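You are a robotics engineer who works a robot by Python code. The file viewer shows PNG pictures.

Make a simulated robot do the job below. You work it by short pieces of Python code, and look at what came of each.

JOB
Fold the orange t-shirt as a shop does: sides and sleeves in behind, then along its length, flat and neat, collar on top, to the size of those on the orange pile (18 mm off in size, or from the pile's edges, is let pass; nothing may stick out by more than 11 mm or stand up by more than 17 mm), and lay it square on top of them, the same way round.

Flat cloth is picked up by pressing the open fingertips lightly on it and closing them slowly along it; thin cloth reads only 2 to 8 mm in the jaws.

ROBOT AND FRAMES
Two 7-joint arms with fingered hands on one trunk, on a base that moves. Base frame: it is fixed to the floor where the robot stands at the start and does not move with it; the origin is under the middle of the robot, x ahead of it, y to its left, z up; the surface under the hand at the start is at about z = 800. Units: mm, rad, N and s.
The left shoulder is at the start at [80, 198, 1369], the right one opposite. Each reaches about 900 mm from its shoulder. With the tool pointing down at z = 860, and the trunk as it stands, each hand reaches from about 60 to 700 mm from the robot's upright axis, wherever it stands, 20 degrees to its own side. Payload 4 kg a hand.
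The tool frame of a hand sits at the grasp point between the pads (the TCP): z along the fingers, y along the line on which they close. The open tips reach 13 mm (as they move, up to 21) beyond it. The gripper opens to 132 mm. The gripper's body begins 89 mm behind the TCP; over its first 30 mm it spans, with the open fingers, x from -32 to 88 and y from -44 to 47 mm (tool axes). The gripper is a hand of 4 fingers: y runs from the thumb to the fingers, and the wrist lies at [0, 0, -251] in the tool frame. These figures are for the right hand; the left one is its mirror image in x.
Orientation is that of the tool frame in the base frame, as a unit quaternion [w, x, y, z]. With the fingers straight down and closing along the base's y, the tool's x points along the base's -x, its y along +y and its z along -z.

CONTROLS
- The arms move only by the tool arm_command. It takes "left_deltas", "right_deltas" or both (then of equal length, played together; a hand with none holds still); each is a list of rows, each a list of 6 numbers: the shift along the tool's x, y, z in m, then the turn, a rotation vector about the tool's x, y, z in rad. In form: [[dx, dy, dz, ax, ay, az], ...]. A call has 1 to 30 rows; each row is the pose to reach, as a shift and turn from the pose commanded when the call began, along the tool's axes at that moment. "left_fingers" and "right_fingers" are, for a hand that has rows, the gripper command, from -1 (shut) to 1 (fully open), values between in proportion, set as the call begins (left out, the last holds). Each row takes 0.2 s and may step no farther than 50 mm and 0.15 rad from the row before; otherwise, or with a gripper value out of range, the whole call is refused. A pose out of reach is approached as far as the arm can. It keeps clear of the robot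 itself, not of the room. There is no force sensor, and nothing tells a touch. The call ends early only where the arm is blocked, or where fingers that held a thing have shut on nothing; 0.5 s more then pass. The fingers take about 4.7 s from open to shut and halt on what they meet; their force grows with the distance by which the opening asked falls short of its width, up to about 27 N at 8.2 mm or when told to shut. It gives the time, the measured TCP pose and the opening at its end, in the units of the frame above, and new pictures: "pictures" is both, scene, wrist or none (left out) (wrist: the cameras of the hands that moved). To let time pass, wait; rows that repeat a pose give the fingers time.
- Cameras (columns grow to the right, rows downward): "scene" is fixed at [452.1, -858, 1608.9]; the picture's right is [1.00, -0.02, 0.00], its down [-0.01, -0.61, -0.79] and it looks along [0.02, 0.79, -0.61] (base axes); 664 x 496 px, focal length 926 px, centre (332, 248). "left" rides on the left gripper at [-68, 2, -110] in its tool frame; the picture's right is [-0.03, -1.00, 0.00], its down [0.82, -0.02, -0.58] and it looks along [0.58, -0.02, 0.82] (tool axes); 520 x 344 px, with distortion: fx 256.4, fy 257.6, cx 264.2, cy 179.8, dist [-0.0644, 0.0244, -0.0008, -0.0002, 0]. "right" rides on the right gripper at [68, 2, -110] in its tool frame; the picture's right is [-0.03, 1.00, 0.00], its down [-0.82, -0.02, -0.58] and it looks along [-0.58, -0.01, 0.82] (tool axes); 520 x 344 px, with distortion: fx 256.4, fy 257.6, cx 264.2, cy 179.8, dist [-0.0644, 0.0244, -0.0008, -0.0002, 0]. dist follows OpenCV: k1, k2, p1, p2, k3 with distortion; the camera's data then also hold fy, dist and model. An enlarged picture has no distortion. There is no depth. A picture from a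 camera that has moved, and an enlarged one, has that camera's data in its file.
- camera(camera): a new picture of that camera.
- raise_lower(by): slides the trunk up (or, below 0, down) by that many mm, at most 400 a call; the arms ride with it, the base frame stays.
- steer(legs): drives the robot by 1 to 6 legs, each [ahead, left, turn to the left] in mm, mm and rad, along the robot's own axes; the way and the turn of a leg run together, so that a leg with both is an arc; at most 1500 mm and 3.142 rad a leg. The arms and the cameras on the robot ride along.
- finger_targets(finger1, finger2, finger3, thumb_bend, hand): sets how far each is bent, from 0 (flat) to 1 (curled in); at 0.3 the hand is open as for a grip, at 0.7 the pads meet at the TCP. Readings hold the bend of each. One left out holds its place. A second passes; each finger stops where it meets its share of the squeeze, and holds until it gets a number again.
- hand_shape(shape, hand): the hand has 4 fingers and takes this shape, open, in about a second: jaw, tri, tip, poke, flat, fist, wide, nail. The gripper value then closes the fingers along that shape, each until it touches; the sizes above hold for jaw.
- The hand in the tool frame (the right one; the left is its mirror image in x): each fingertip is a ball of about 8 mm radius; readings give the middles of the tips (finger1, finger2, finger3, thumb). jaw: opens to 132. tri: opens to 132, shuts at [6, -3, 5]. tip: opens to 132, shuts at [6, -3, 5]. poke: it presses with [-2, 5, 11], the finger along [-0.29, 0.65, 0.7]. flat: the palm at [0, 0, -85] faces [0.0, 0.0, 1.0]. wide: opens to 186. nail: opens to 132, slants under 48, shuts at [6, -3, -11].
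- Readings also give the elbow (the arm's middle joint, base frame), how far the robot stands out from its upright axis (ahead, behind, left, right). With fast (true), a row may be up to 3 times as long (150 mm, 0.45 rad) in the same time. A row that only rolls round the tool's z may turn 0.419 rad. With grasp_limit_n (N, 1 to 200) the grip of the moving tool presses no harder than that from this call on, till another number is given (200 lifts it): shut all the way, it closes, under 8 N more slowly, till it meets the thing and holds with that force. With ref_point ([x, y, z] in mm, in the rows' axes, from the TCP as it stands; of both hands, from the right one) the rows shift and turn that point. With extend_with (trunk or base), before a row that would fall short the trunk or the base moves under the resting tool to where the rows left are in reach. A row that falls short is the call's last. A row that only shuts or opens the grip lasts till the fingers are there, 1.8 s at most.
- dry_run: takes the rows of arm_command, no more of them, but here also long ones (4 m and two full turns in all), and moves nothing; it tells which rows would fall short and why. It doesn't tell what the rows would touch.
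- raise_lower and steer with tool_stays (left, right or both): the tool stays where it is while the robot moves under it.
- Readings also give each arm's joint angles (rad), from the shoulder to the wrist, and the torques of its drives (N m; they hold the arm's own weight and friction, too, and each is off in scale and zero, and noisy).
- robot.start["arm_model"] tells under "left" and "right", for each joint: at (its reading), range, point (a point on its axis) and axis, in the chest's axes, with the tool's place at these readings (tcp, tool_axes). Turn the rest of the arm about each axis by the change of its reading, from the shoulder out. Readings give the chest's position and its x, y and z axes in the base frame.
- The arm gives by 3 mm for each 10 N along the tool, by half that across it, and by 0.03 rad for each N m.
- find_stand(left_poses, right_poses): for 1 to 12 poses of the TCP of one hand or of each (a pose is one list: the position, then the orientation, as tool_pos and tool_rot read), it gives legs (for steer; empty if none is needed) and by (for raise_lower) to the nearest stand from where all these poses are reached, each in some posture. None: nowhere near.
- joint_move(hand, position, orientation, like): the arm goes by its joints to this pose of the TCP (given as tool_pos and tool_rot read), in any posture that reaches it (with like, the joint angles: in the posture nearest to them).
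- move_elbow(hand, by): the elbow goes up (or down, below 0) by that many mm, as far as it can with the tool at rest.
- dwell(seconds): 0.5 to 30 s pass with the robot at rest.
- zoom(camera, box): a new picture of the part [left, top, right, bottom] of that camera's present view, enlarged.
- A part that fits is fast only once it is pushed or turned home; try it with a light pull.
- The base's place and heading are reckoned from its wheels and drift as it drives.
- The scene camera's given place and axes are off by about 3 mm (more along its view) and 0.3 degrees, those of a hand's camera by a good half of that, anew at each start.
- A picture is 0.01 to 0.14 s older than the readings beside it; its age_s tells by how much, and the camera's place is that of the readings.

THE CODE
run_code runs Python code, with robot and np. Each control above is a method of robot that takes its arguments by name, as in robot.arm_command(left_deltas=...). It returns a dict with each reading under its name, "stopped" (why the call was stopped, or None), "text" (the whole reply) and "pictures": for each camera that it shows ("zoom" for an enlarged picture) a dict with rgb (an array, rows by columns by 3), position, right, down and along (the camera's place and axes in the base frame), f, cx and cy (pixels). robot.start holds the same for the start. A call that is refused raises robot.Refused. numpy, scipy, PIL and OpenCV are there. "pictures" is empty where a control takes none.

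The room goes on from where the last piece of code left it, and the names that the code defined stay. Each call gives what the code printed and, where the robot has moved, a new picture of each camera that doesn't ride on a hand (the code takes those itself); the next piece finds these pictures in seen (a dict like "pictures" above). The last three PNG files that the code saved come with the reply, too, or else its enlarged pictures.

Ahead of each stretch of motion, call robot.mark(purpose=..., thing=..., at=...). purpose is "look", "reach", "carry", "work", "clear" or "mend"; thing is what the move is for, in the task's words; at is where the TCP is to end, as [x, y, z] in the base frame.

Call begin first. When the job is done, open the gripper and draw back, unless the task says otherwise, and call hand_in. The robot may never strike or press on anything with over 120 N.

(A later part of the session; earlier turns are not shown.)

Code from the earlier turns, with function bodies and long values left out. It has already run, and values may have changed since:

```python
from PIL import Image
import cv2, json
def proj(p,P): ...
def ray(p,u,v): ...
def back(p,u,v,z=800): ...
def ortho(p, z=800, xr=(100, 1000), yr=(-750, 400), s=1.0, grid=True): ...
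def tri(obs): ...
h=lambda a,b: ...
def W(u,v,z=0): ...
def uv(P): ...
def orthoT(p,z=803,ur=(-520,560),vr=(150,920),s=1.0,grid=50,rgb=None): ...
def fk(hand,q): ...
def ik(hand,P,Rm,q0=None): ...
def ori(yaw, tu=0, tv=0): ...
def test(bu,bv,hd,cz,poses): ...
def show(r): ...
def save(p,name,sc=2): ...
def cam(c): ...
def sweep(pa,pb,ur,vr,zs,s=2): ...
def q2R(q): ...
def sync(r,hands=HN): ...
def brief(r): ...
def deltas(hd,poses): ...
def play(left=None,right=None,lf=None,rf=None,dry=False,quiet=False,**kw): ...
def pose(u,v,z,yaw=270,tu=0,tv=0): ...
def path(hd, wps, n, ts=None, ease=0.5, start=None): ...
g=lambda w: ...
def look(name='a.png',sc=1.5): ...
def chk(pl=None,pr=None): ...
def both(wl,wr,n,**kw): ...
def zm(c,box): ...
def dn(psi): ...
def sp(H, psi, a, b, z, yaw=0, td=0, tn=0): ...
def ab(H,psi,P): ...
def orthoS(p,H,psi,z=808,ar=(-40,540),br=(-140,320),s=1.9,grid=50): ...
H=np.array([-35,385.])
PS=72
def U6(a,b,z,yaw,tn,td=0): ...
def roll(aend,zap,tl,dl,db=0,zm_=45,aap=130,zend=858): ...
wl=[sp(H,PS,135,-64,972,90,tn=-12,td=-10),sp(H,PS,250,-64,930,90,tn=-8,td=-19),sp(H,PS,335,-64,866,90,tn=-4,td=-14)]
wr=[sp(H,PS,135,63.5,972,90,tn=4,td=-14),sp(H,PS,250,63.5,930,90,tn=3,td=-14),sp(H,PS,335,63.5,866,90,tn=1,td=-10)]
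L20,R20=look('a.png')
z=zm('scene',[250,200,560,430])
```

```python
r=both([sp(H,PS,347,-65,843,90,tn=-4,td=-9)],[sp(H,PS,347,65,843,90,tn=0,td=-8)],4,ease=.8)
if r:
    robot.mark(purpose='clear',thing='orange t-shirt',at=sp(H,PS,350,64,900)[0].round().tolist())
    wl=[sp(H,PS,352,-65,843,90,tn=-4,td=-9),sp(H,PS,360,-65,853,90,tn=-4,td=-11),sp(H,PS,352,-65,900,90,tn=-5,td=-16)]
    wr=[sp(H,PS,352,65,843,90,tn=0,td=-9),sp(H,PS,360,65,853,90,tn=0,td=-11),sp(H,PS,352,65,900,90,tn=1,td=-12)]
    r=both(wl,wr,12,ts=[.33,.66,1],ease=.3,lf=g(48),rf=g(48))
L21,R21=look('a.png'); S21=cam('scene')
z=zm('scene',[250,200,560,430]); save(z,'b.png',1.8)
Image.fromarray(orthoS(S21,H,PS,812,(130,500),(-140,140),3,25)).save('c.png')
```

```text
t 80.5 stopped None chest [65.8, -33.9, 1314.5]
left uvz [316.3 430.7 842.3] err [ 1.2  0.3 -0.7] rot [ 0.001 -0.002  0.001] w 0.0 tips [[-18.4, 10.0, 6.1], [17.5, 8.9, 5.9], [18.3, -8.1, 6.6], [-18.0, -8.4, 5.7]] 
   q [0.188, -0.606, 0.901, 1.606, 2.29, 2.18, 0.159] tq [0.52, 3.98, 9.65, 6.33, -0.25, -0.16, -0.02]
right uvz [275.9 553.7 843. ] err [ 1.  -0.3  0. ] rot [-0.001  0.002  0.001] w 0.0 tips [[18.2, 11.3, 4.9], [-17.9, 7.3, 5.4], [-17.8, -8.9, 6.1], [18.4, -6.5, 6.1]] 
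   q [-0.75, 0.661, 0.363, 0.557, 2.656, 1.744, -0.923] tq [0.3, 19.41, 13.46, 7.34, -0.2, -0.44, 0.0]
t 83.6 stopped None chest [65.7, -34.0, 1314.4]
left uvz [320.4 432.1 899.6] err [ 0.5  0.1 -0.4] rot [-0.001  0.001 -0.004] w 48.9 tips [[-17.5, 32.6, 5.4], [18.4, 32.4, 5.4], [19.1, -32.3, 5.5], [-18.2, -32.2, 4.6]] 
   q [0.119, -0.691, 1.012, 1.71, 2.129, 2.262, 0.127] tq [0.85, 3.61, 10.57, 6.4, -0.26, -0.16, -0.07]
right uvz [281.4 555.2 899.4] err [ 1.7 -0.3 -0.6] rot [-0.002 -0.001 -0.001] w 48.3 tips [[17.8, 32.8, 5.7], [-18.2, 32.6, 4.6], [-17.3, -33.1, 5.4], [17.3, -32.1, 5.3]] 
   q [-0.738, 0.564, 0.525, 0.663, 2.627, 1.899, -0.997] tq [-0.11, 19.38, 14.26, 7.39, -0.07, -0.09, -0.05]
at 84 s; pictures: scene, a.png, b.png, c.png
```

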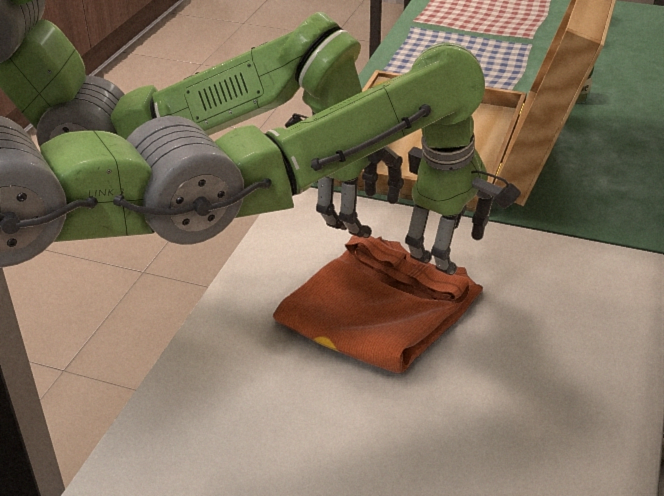

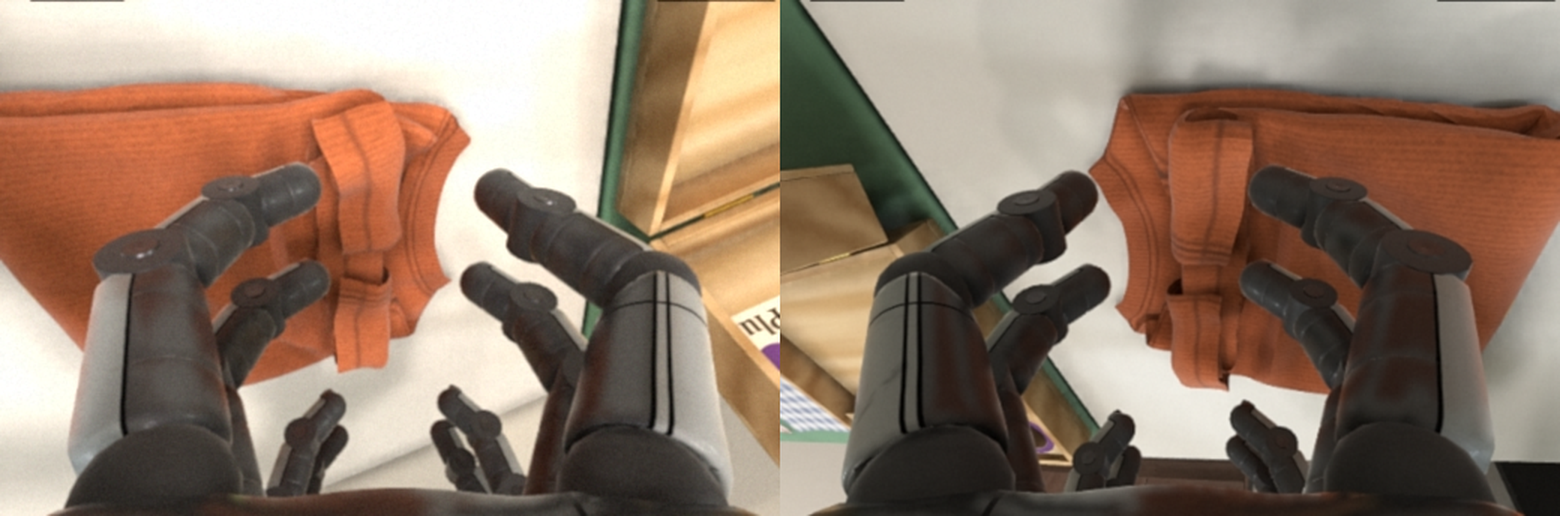

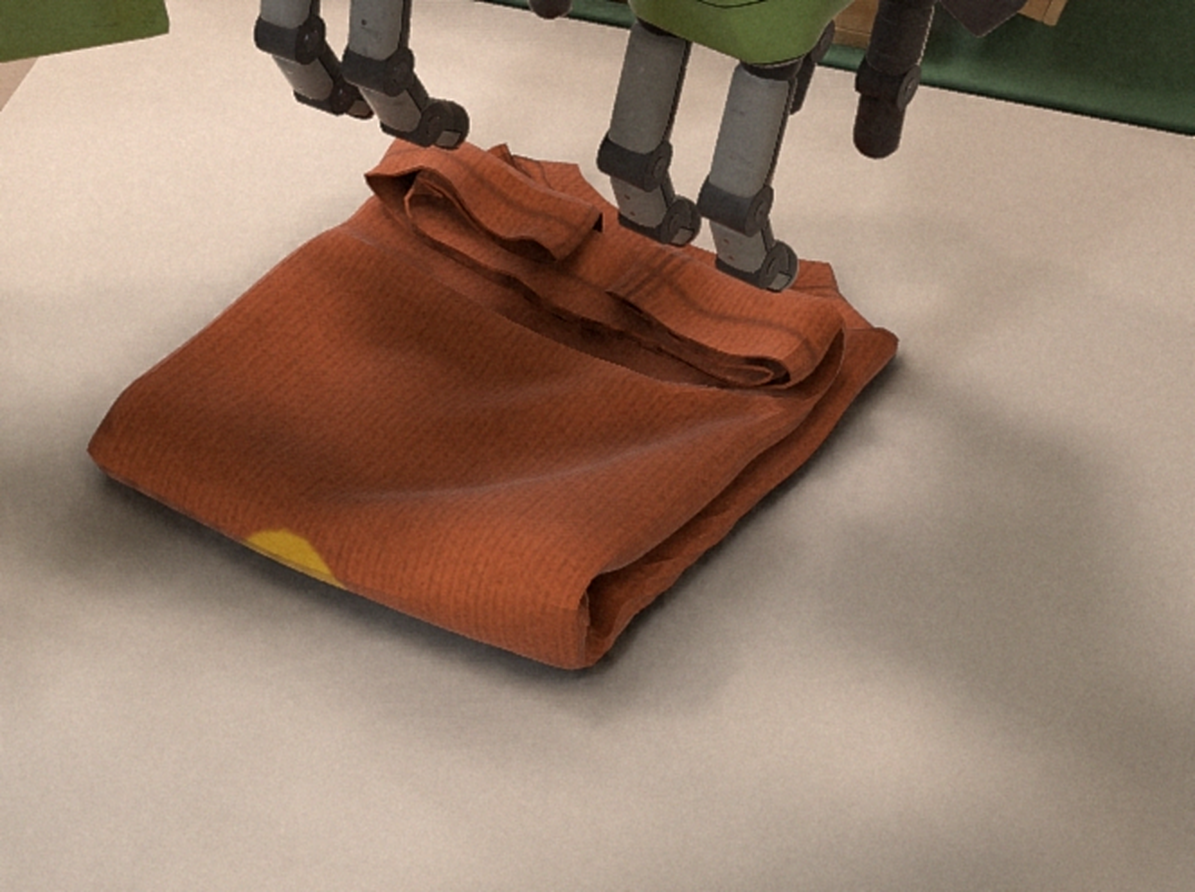

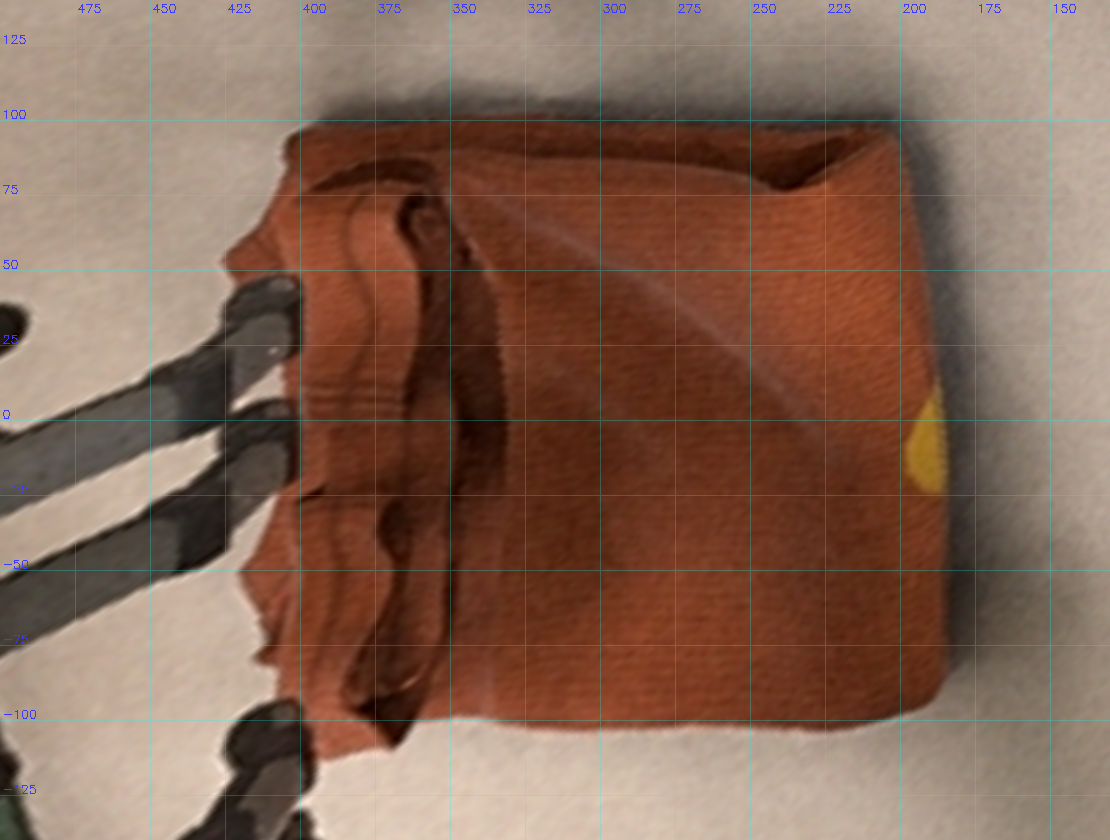

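```python
zs21=z
def px(a,b,sc,off=0): return ((a+.5)/sc-.5-off,(b+.5)/sc-.5)
def T(*obs):
    X,res=tri(obs); return ab(H,PS,X),res
print('near lip corner',T((L21,px(312,120,1.5)),(R21,px(1230,390,1.5,520)),(zs21,px(365,175,1.8))))
print('far lip corner',T((L21,px(338,371,1.5)),(R21,px(1252,125,1.5,520)),(zs21,px(783,388,1.8))))
print('near flap inner corner',T((L21,px(343,253,1.5)),(zs21,px(555,259,1.8))))
print('far flap inner corner',T((L21,px(334,277,1.5)),(R21,px(1232,264,1.5,520)),(zs21,px(608,292,1.8))))
print('far neck',T((L21,px(449,281,1.5)),(R21,px(1089,173,1.5,520)),(zs21,px(831,263,1.8))))
print('near neck',T((L21,px(470,141,1.5)),(R21,px(1115,303,1.5,520)),(zs21,px(577,165,1.8))))
za=zm('left',[150,40,330,200]); zb=zm('right',[190,40,370,200])
Image.fromarray(np.hstack([za['rgb'],zb['rgb']])).resize((1560,520),Image.LANCZOS).save('a.png')
zc=zm('scene',[335,225,495,330]); save(zc,'b.png',1.8)
```

```text
near lip corner (array([334.2, -87.3, 840.3]), array([2.1, 2. , 3.1]))
far lip corner (array([333.4,  88.3, 833.6]), array([0.4, 0.5, 0.7]))
near flap inner corner (array([345.2, -12.4, 831.8]), array([2.3, 2.3]))
far flap inner corner (array([340.1,  10.1, 828.2]), array([4.5, 2.2, 5.8]))
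far neck (array([427.7,  50.6, 805.1]), array([3.8, 1.5, 5.1]))
near neck (array([427. , -56.3, 801.3]), array([2.3, 2.1, 3.9]))
at 84 s; pictures: a.png, b.png
```

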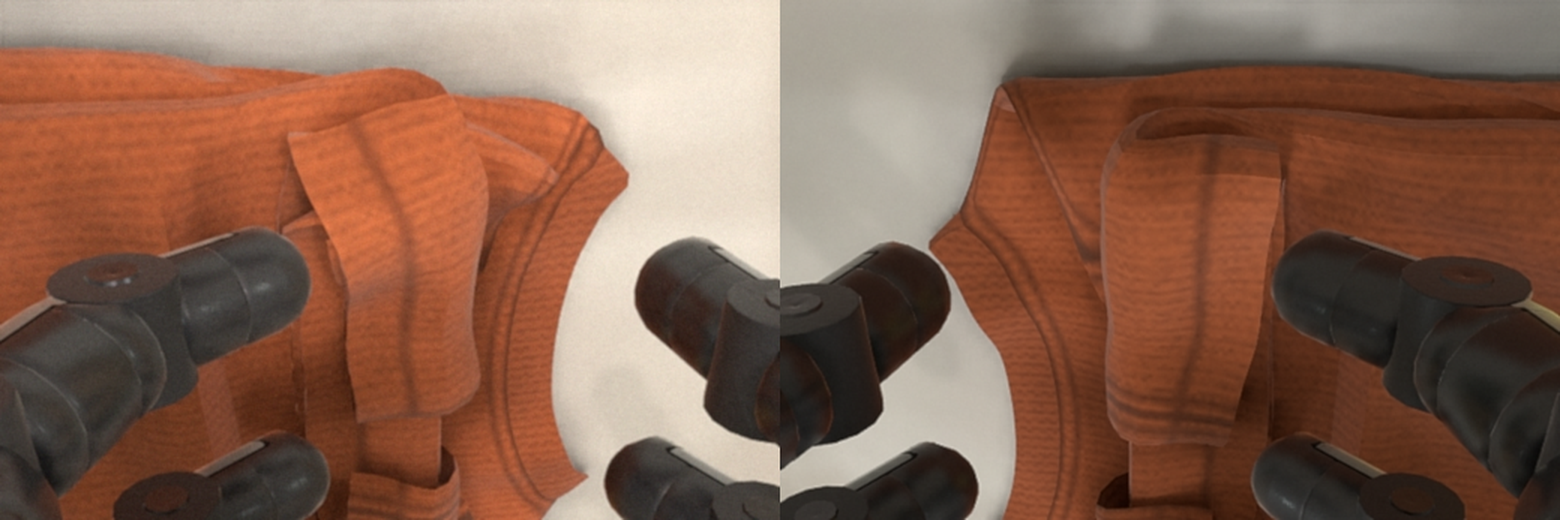

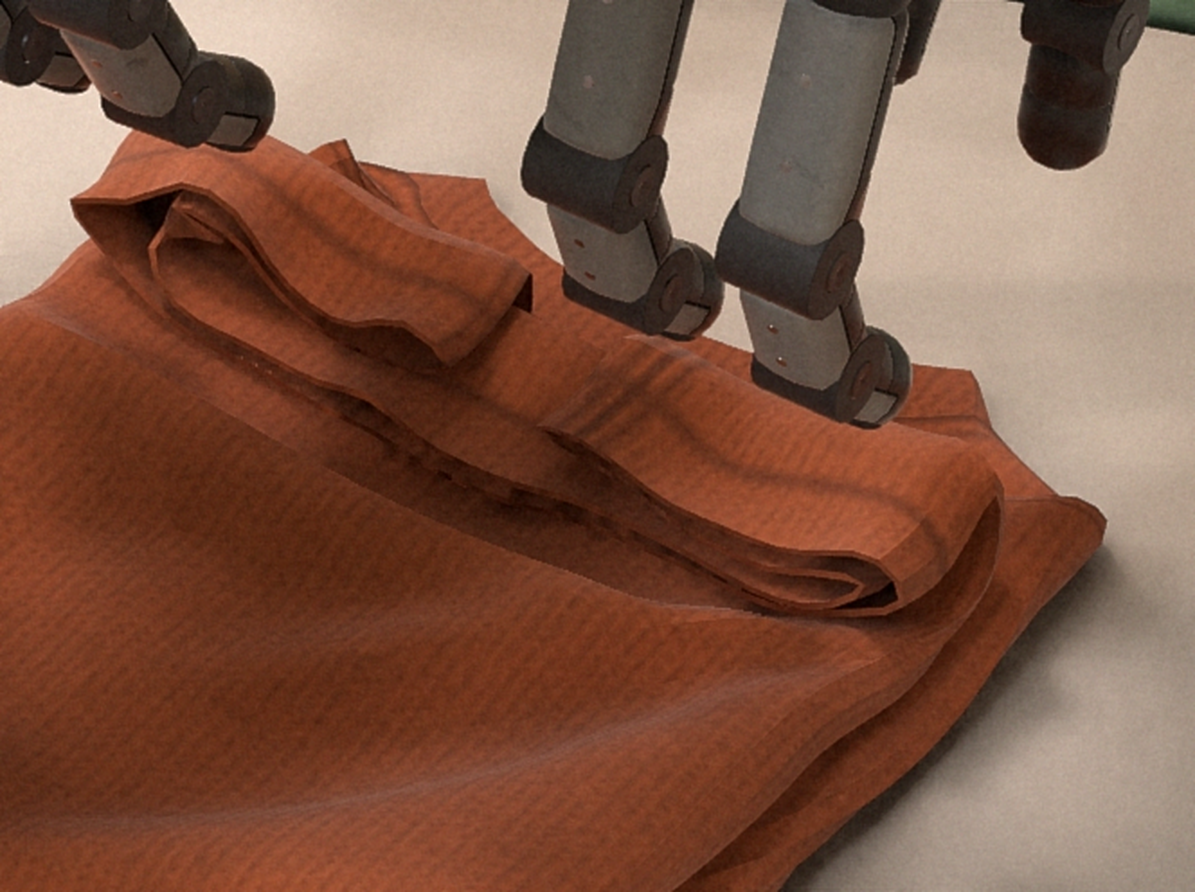

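```python
robot.mark(purpose='mend',thing='orange t-shirt: curled hem',at=sp(H,PS,366,63,835)[0].round().tolist())
wl=[sp(H,PS,364,-62,868,90,tn=-4,td=-10),sp(H,PS,366,-62,836,90,tn=-3,td=-5)]
wr=[sp(H,PS,364,62,868,90,tn=1,td=-10),sp(H,PS,366,62,835,90,tn=0,td=-8)]
r=both(wl,wr,7,ease=.8,lf=g(30),rf=g(30))
if r:
    look('b.png')
    r=both([sp(H,PS,354,-62,834.5,90,tn=-3,td=-5)],[sp(H,PS,354,62,833,90,tn=0,td=-8)],7,ease=0,lf=-1,rf=-1)
    L22,R22=look('a.png'); z=zm('scene',[250,200,560,430]); save(z,'c.png',1.8)
```

```text
t 85.6 stopped None chest [66.0, -33.7, 1314.5]
left uvz [333.3 439.3 835.5] err [ 1.   0.2 -0.5] rot [-0.004  0.001 -0.   ] w 30.0 tips [[-18.0, 22.3, 5.7], [18.3, 22.1, 5.2], [18.0, -22.0, 5.6], [-17.7, -23.2, 4.7]] 
   q [0.267, -0.518, 0.902, 1.499, 2.311, 2.232, 0.061] tq [0.35, 5.69, 10.26, 6.45, -0.01, -0.04, -0.05]
right uvz [295.  556.8 834.7] err [ 1.1 -0.3 -0.3] rot [ 0.003 -0.     0.002] w 29.7 tips [[18.5, 22.7, 4.6], [-17.8, 22.8, 5.4], [-18.1, -22.3, 4.9], [18.3, -23.4, 5.0]] 
   q [-0.766, 0.84, 0.194, 0.452, 2.712, 1.618, -0.859] tq [0.03, 20.35, 12.65, 6.91, -0.02, -0.24, 0.0]
t 87.9 stopped None chest [65.9, -33.6, 1314.5]
left uvz [322.  435.6 834.3] err [ 1.2  0.2 -0.2] rot [-0.004  0.001  0.003] w 0.0 tips [[-18.1, 8.1, 6.8], [18.4, 7.0, 5.7], [18.6, -2.9, 6.7], [-17.3, -3.2, 5.5]] 
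   q [0.237, -0.541, 0.897, 1.527, 2.309, 2.231, 0.093] tq [0.38, 5.29, 9.85, 6.09, 0.17, 0.01, -0.01]
right uvz [284.4 553.1 833.7] err [ 1.9 -0.3  0.7] rot [0.003 0.002 0.002] w 0.0 tips [[17.6, 9.9, 6.9], [-18.3, 8.0, 6.4], [-18.0, -6.7, 8.2], [17.7, -6.7, 6.5]] 
   q [-0.761, 0.735, 0.279, 0.517, 2.688, 1.679, -0.89] tq [0.03, 18.32, 11.95, 6.13, -0.18, -0.02, -0.01]
at 88 s; pictures: scene, b.png, a.png, c.png
```

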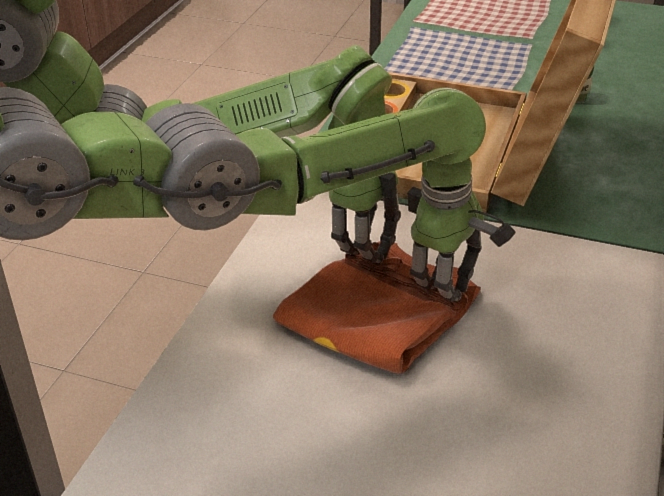

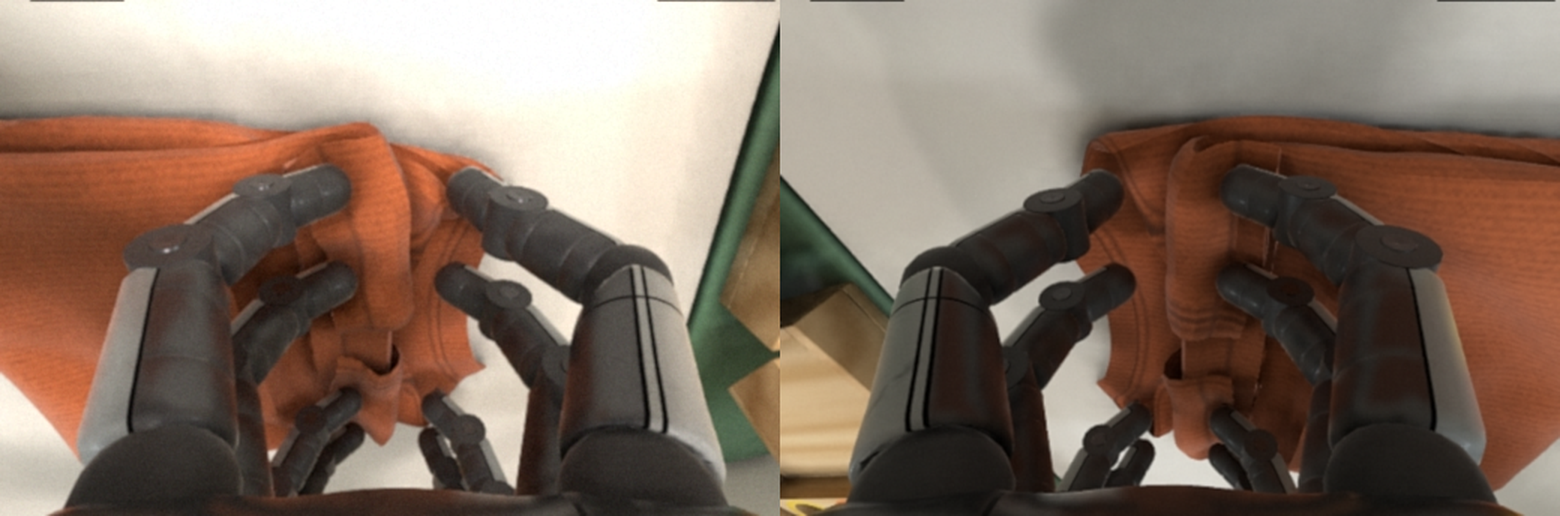

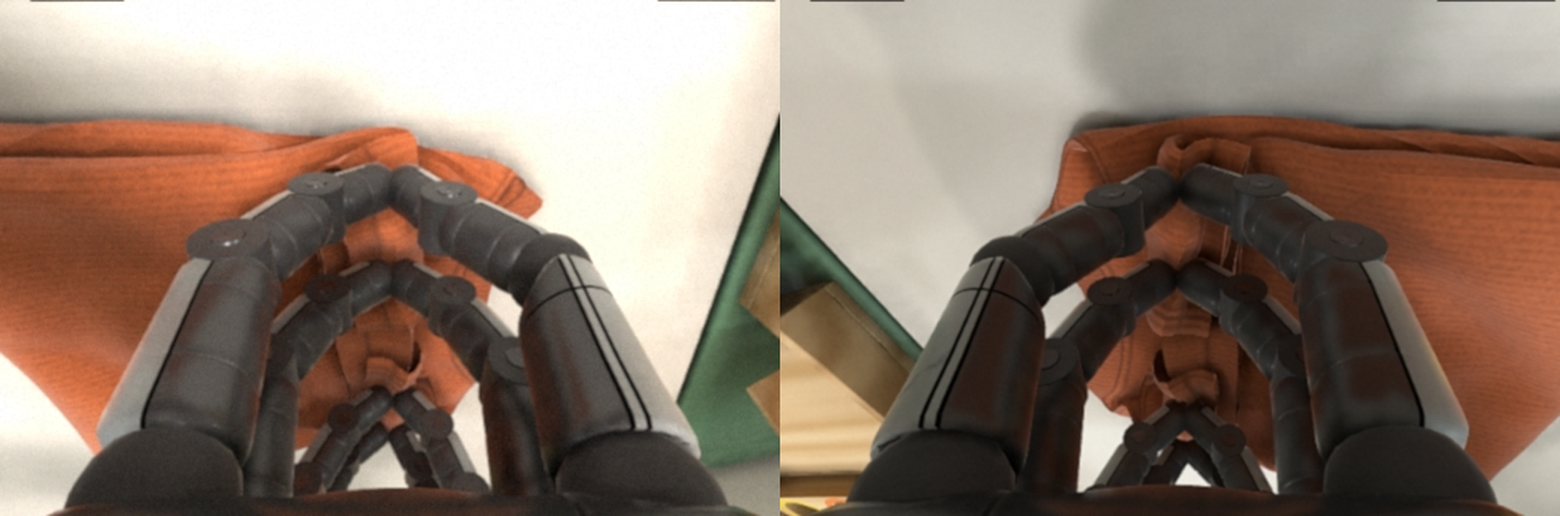

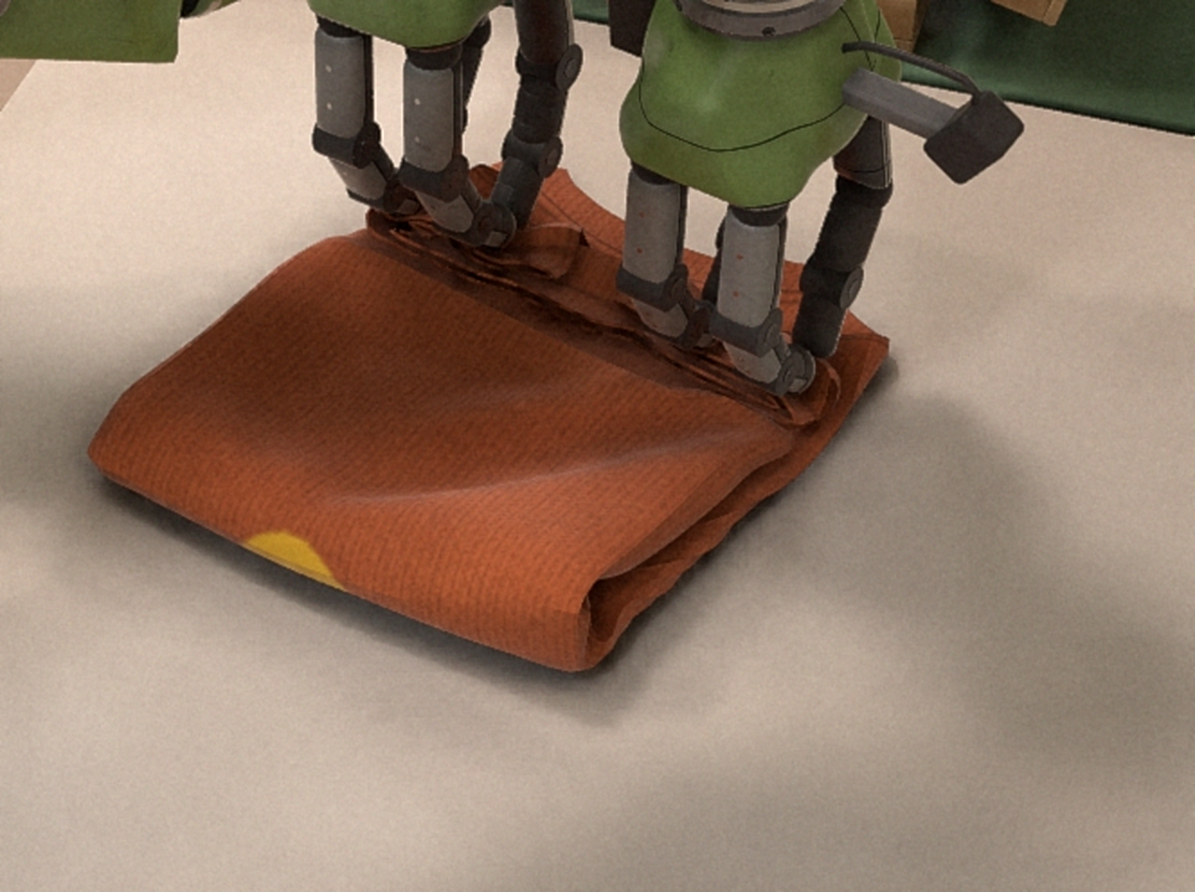

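```python
wl=[sp(H,PS,357,-62,842,90,tn=-3,td=-6),sp(H,PS,375,-62,841,90,tn=-3,td=-9),sp(H,PS,393,-62,840,90,tn=-3,td=-12),sp(H,PS,408,-62,858,90,tn=-3,td=-15),sp(H,PS,400,-62,895,90,tn=-4,td=-17)]
wr=[sp(H,PS,357,62,840,90,tn=0,td=-9),sp(H,PS,375,62,839,90,tn=0,td=-12),sp(H,PS,393,62,837,90,tn=-1,td=-15),sp(H,PS,408,62,856,90,tn=-1,td=-18),sp(H,PS,400,62,895,90,tn=-1,td=-18)]
r=both(wl,wr,13,ts=[.12,.35,.58,.8,1],ease=.2)
L23,R23=look('a.png'); z=zm('scene',[250,200,560,430]); save(z,'c.png',1.8)
```

```text
t 91.1 stopped None chest [65.8, -34.0, 1314.4]
left uvz [365.8 450.1 894.9] err [ 1.2  0.5 -0.1] rot [-0.002 -0.001 -0.003] w 0.0 tips [[-17.9, 7.1, 6.0], [17.4, 6.5, 6.5], [17.2, -5.8, 5.1], [-18.3, -6.0, 5.3]] 
   q [0.234, -0.564, 0.983, 1.607, 2.161, 2.225, 0.042] tq [0.45, 5.84, 10.76, 6.27, -0.22, -0.19, -0.04]
right uvz [327.4 567.2 894.3] err [ 1.1 -0.3 -0.7] rot [ 0.002 -0.002  0.001] w 0.0 tips [[18.4, 9.3, 7.1], [-18.3, 8.0, 6.4], [-18.0, -6.7, 8.2], [17.7, -6.7, 6.5]] 
   q [-0.77, 0.7, 0.356, 0.634, 2.735, 1.667, -0.873] tq [0.02, 20.74, 13.86, 7.38, 0.07, -0.42, -0.04]
at 91 s; pictures: scene, a.png, c.png
```

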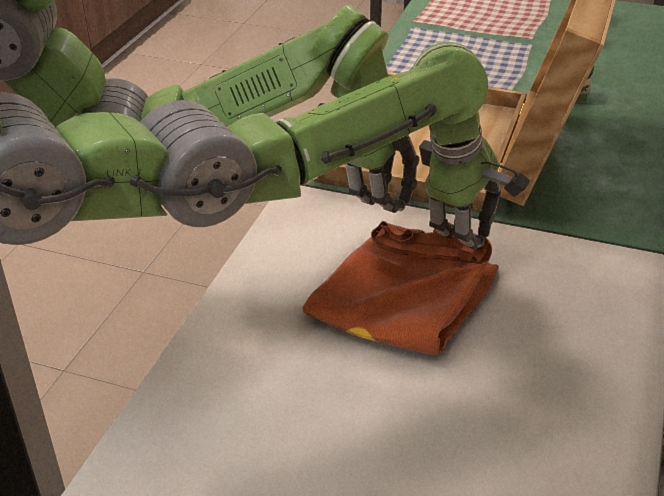

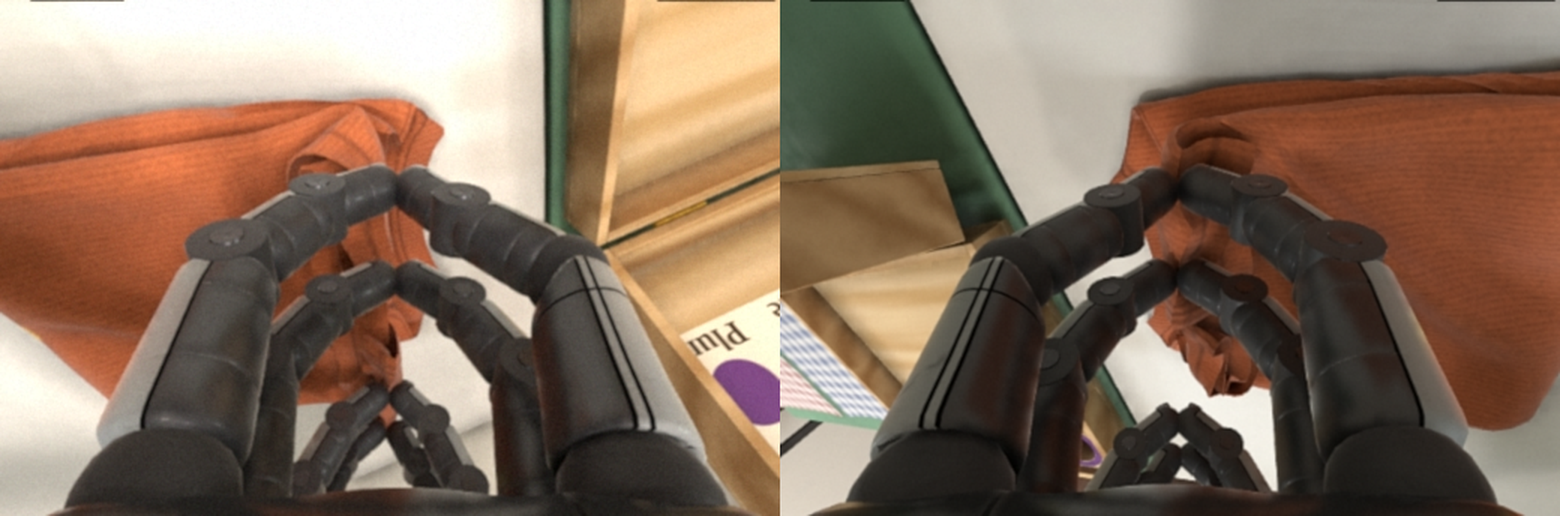

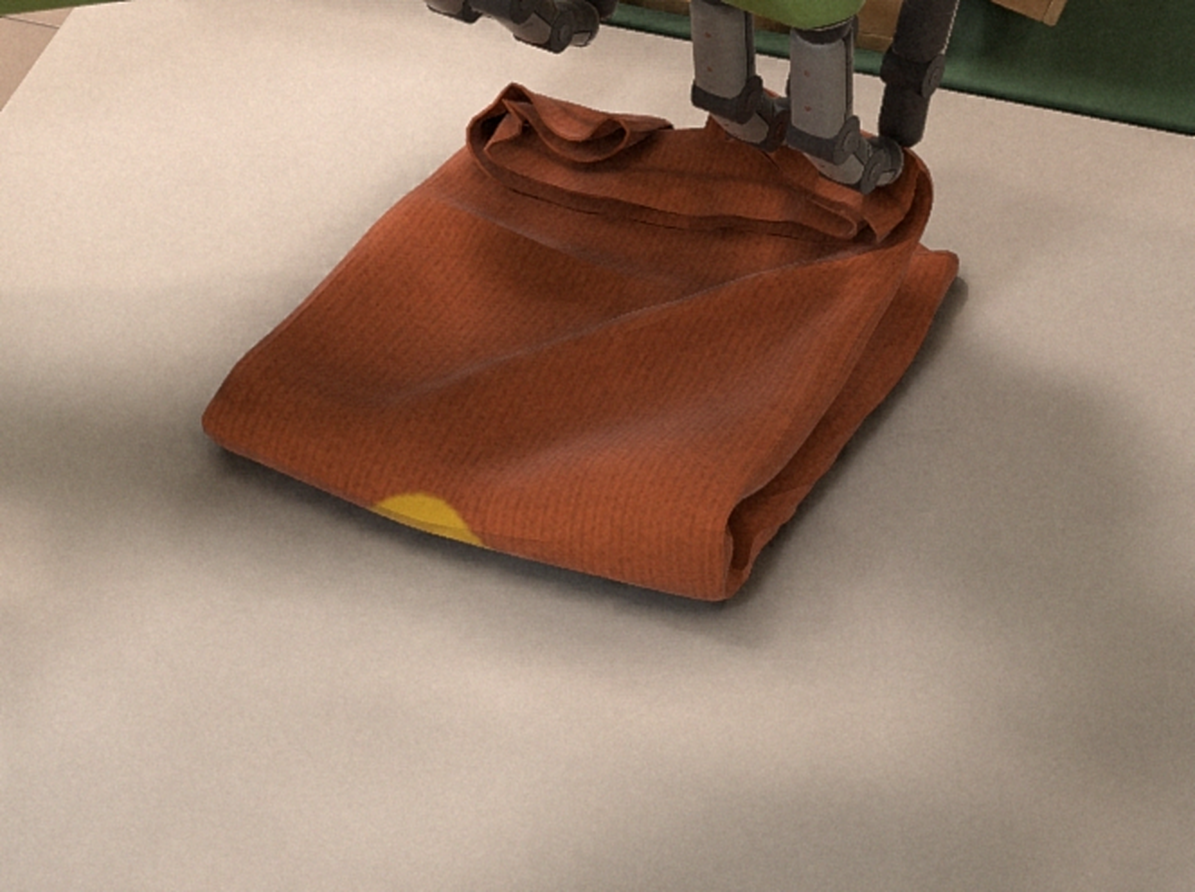

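```python
S23=cam('scene'); zs23=z
Image.fromarray(orthoS(S23,H,PS,810,(170,540),(-150,150),3,25)).save('c.png')
za=zm('left',[150,40,330,200]); zb=zm('right',[190,40,370,200]); zc=zm('right',[200,170,340,300]); zd=zm('left',[190,170,330,300])
Image.fromarray(np.vstack([np.hstack([za['rgb'],zb['rgb']]),np.hstack([zd['rgb'],zc['rgb']])])).resize((1400,934),Image.LANCZOS).save('a.png')
ze=zm('scene',[355,200,515,305]); save(ze,'b.png',1.8)
```

```text
at 91 s; pictures: c.png, a.png, b.png
```

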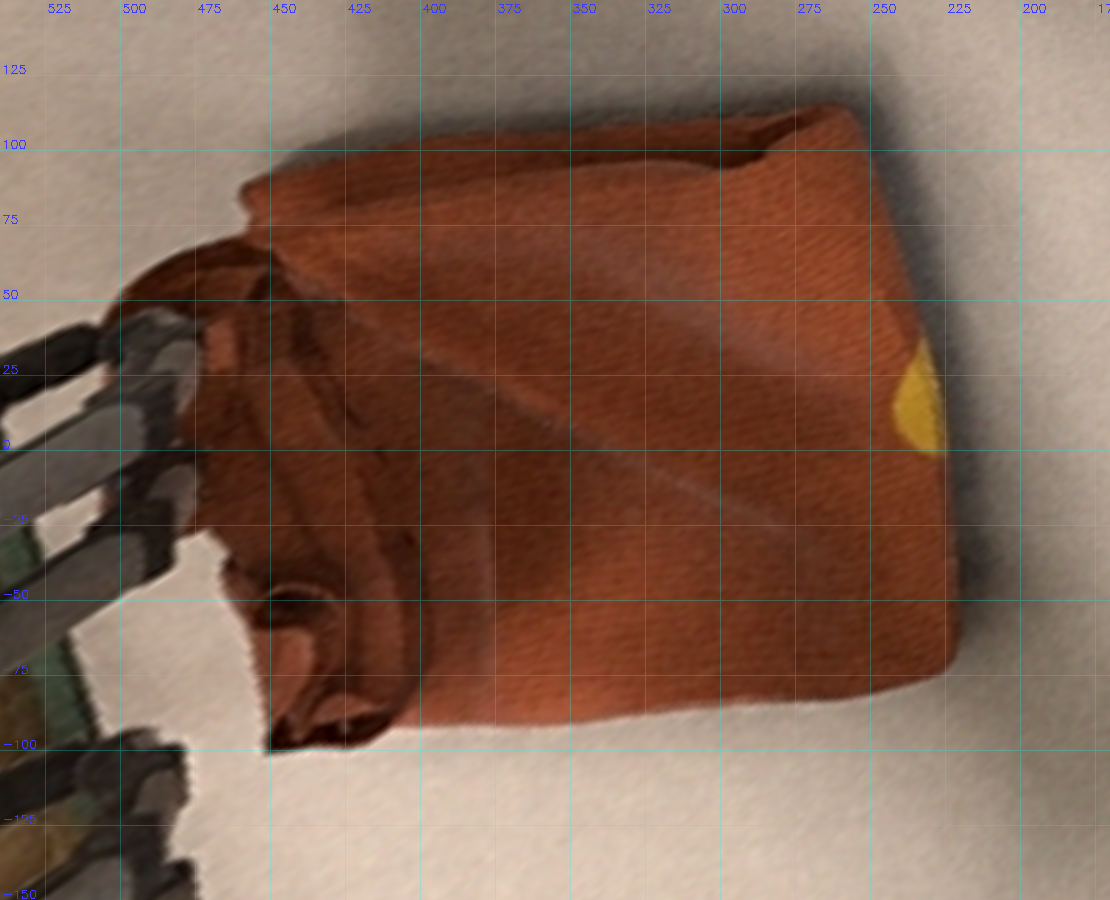

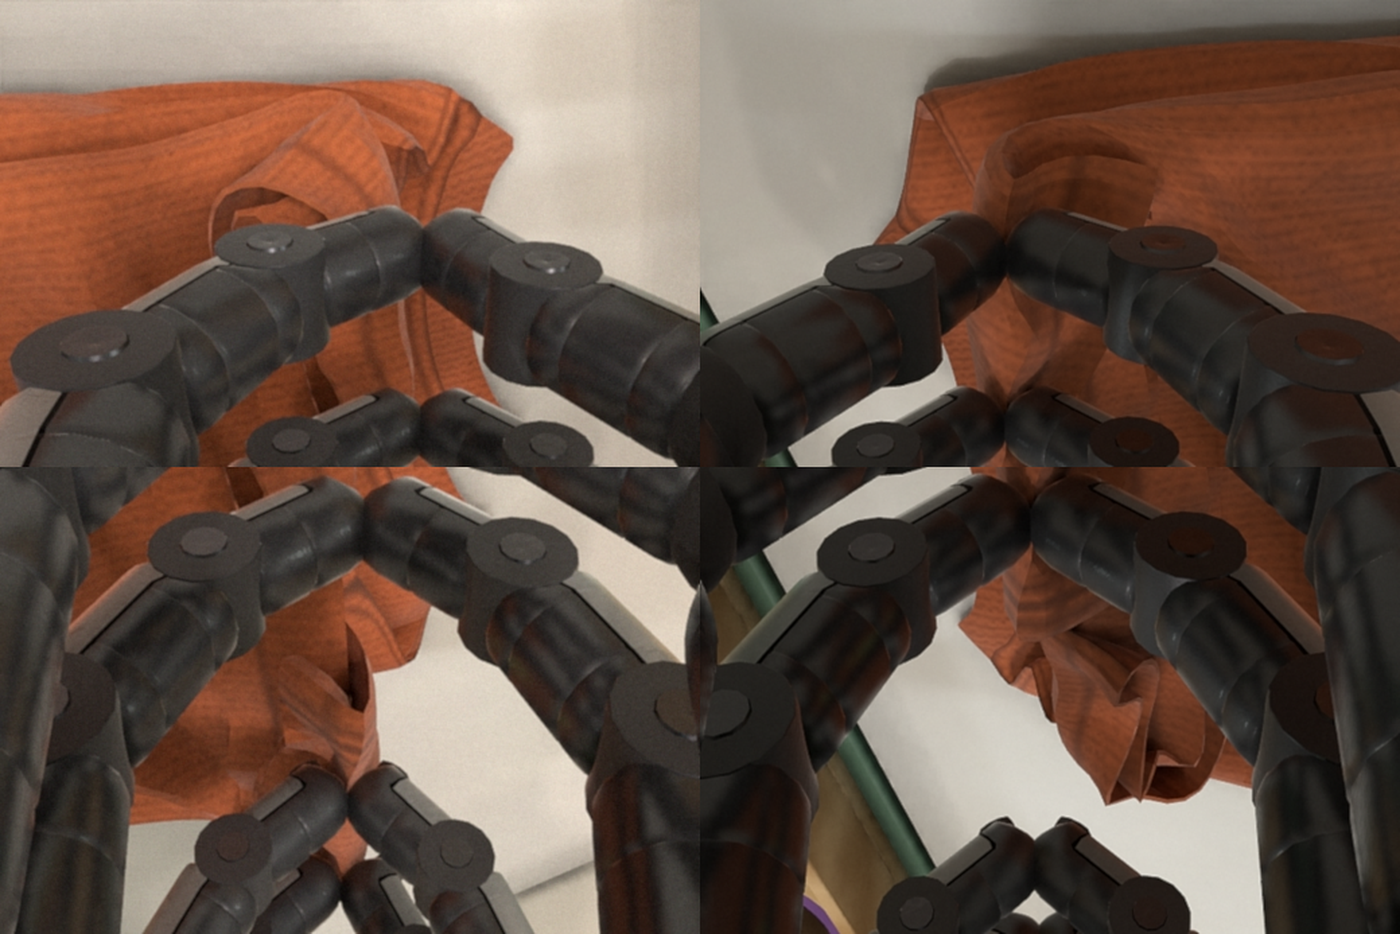

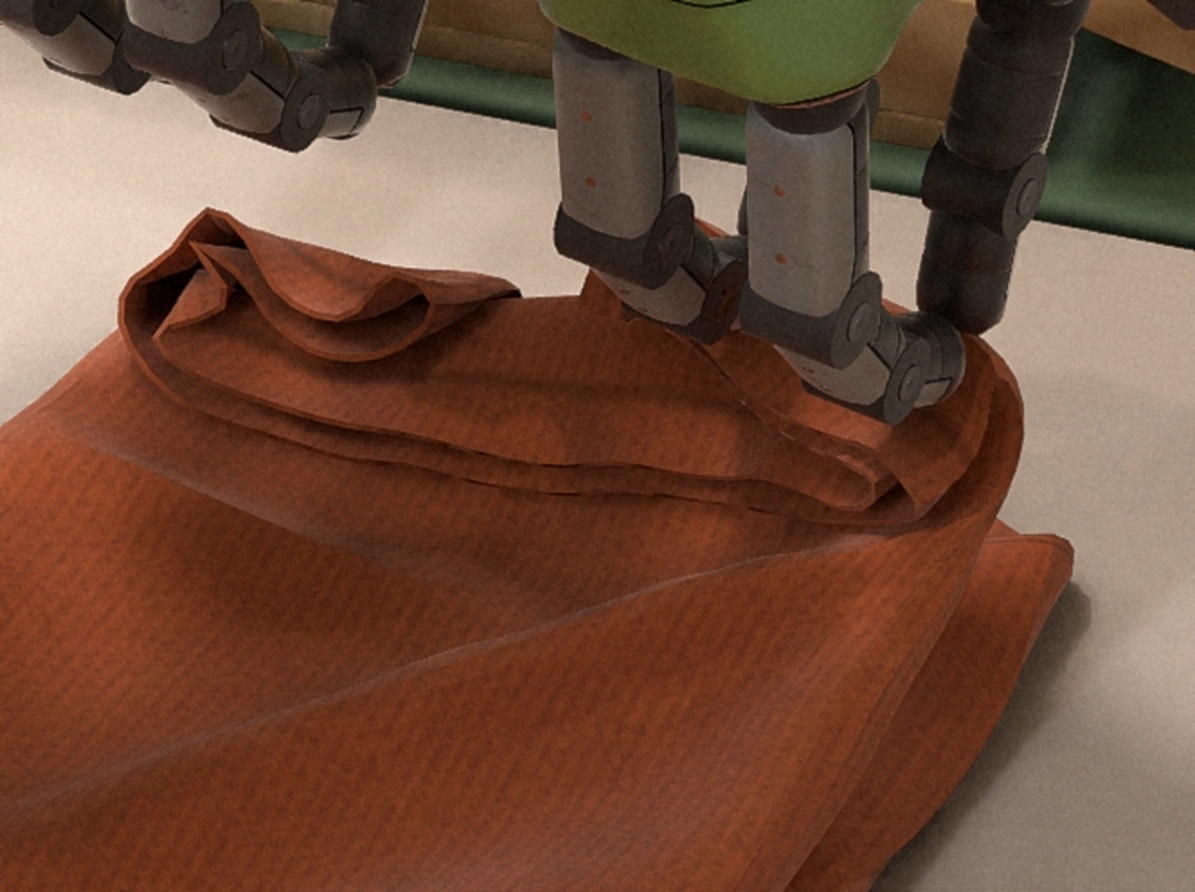

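```python
k=1400/1040
def cz(a,b,ox,oy): return ((a-ox+.5)/k-.5,(b-oy+.5)/k-.5)
print('top corner',T((ze,px(208,208,1.8)),(zc,cz(1108,803,700,467))))
print('inner corner',T((ze,px(192,243,1.8)),(zc,cz(1142,802,700,467))))
print('seam corner',T((ze,px(412,275,1.8)),(zc,cz(1150,660,700,467))))
print('flap dip',T((ze,px(335,320,1.8)),(zc,cz(1140,705,700,467))))
print('side loop',T((ze,px(119,310,1.8)),(zc,cz(1215,765,700,467))), T((ze,px(119,310,1.8)),(za,cz(210,215,0,0))))
print('near neck',T((za,cz(512,138,0,0)),(zc,cz(1015,688,700,467))))
print('far shoulder',T((ze,px(1066,540,1.8)),(zb,cz(920,97,700,0))))
def mark_pts(p,pts,sc=2):
    im=cv2.resize(p['rgb'],None,fx=sc,fy=sc,interpolation=cv2.INTER_CUBIC)
    for i,P in enumerate(pts):
        q=(proj(p,P)+.5)*sc-.5; cv2.circle(im,(int(q[0]),int(q[1])),4,(0,255,0),1); cv2.putText(im,str(i),(int(q[0])+5,int(q[1])),0,.5,(0,255,0),1)
    return im
def AB(a,b,z): return sp(H,PS,a,b,z)[0]
pts=[AB(a,-70,zz) for zz in (830,845,860) for a in (360,380,400,420)]
Image.fromarray(np.hstack([mark_pts(za,pts,1.5),mark_pts(zc,pts,1.5)])).save('a.png')
```

```text
top corner (array([395.7, -63.2, 856.5]), array([1.4, 1.4]))
inner corner (array([387.3, -61.1, 854.9]), array([1., 1.]))
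seam corner (array([387.9, -10.6, 863.8]), array([6., 6.]))
flap dip (array([389.8, -30.9, 850.1]), array([0.1, 0.1]))
side loop (array([372.6, -64.7, 841. ]), array([5.7, 5.7])) (array([372.5, -69.9, 844.5]), array([2.3, 2.3]))
near neck (array([440.7, -73.7, 817.8]), array([7.5, 7.5]))
far shoulder (array([445.2,  92.6, 822.4]), array([1.2, 1.2]))
at 91 s; pictures: a.png
```

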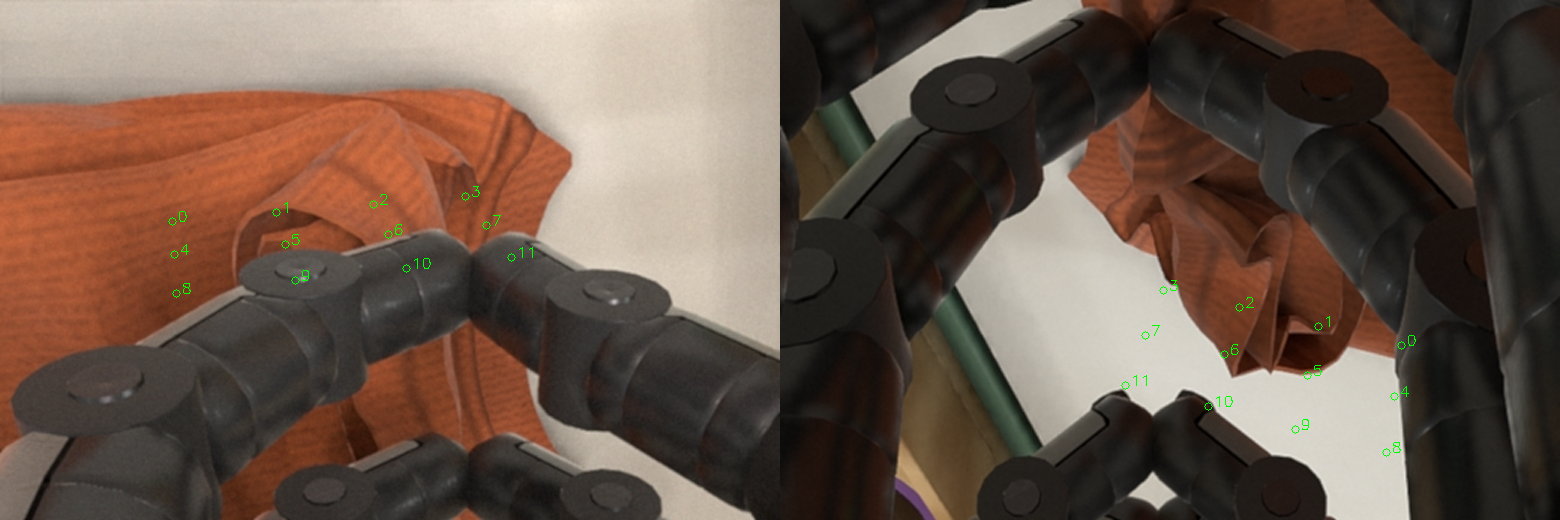

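```python
robot.mark(purpose='mend',thing='orange t-shirt: curled hem',at=sp(H,PS,389,-46,848)[0].round().tolist())
wl=[sp(H,PS,390,-50,890,90,tn=-10,td=-14),sp(H,PS,388,-47,875,90,tn=-12,td=-11),sp(H,PS,388,-47,848,90,tn=-12,td=-9)]
r=both(wl,None,11,ts=[.5,.75,1],ease=.5,lf=g(48))
L24,R24=look('a.png'); ze=zm('scene',[355,200,515,305]); save(ze,'b.png',1.8)
```

```text
t 94.0 stopped None chest [66.2, -33.6, 1314.5]
left uvz [350.3 460.7 847.6] err [ 1.8  0.5 -0.4] rot [-0.004  0.002  0.001] w 47.7 tips [[-17.8, 32.5, 6.6], [17.9, 32.0, 5.0], [18.1, -32.1, 6.3], [-18.5, -32.3, 5.7]] 
   q [0.332, -0.51, 0.81, 1.628, 2.487, 2.044, 0.126] tq [0.8, 5.36, 10.23, 6.79, 0.05, -0.18, -0.07]
right uvz [327.7 567.4 894. ] err [ 1.5 -0.1 -1. ] rot [ 0.002 -0.003  0.004] w 0.0 tips [[18.4, 9.3, 7.1], [-18.3, 8.0, 6.4], [-18.0, -6.7, 8.2], [17.7, -6.7, 6.5]] 
   q [-0.77, 0.7, 0.354, 0.634, 2.735, 1.667, -0.873] tq [-0.08, 20.34, 13.98, 7.61, 0.04, -0.33, 0.02]
at 94 s; pictures: scene, a.png, b.png
```

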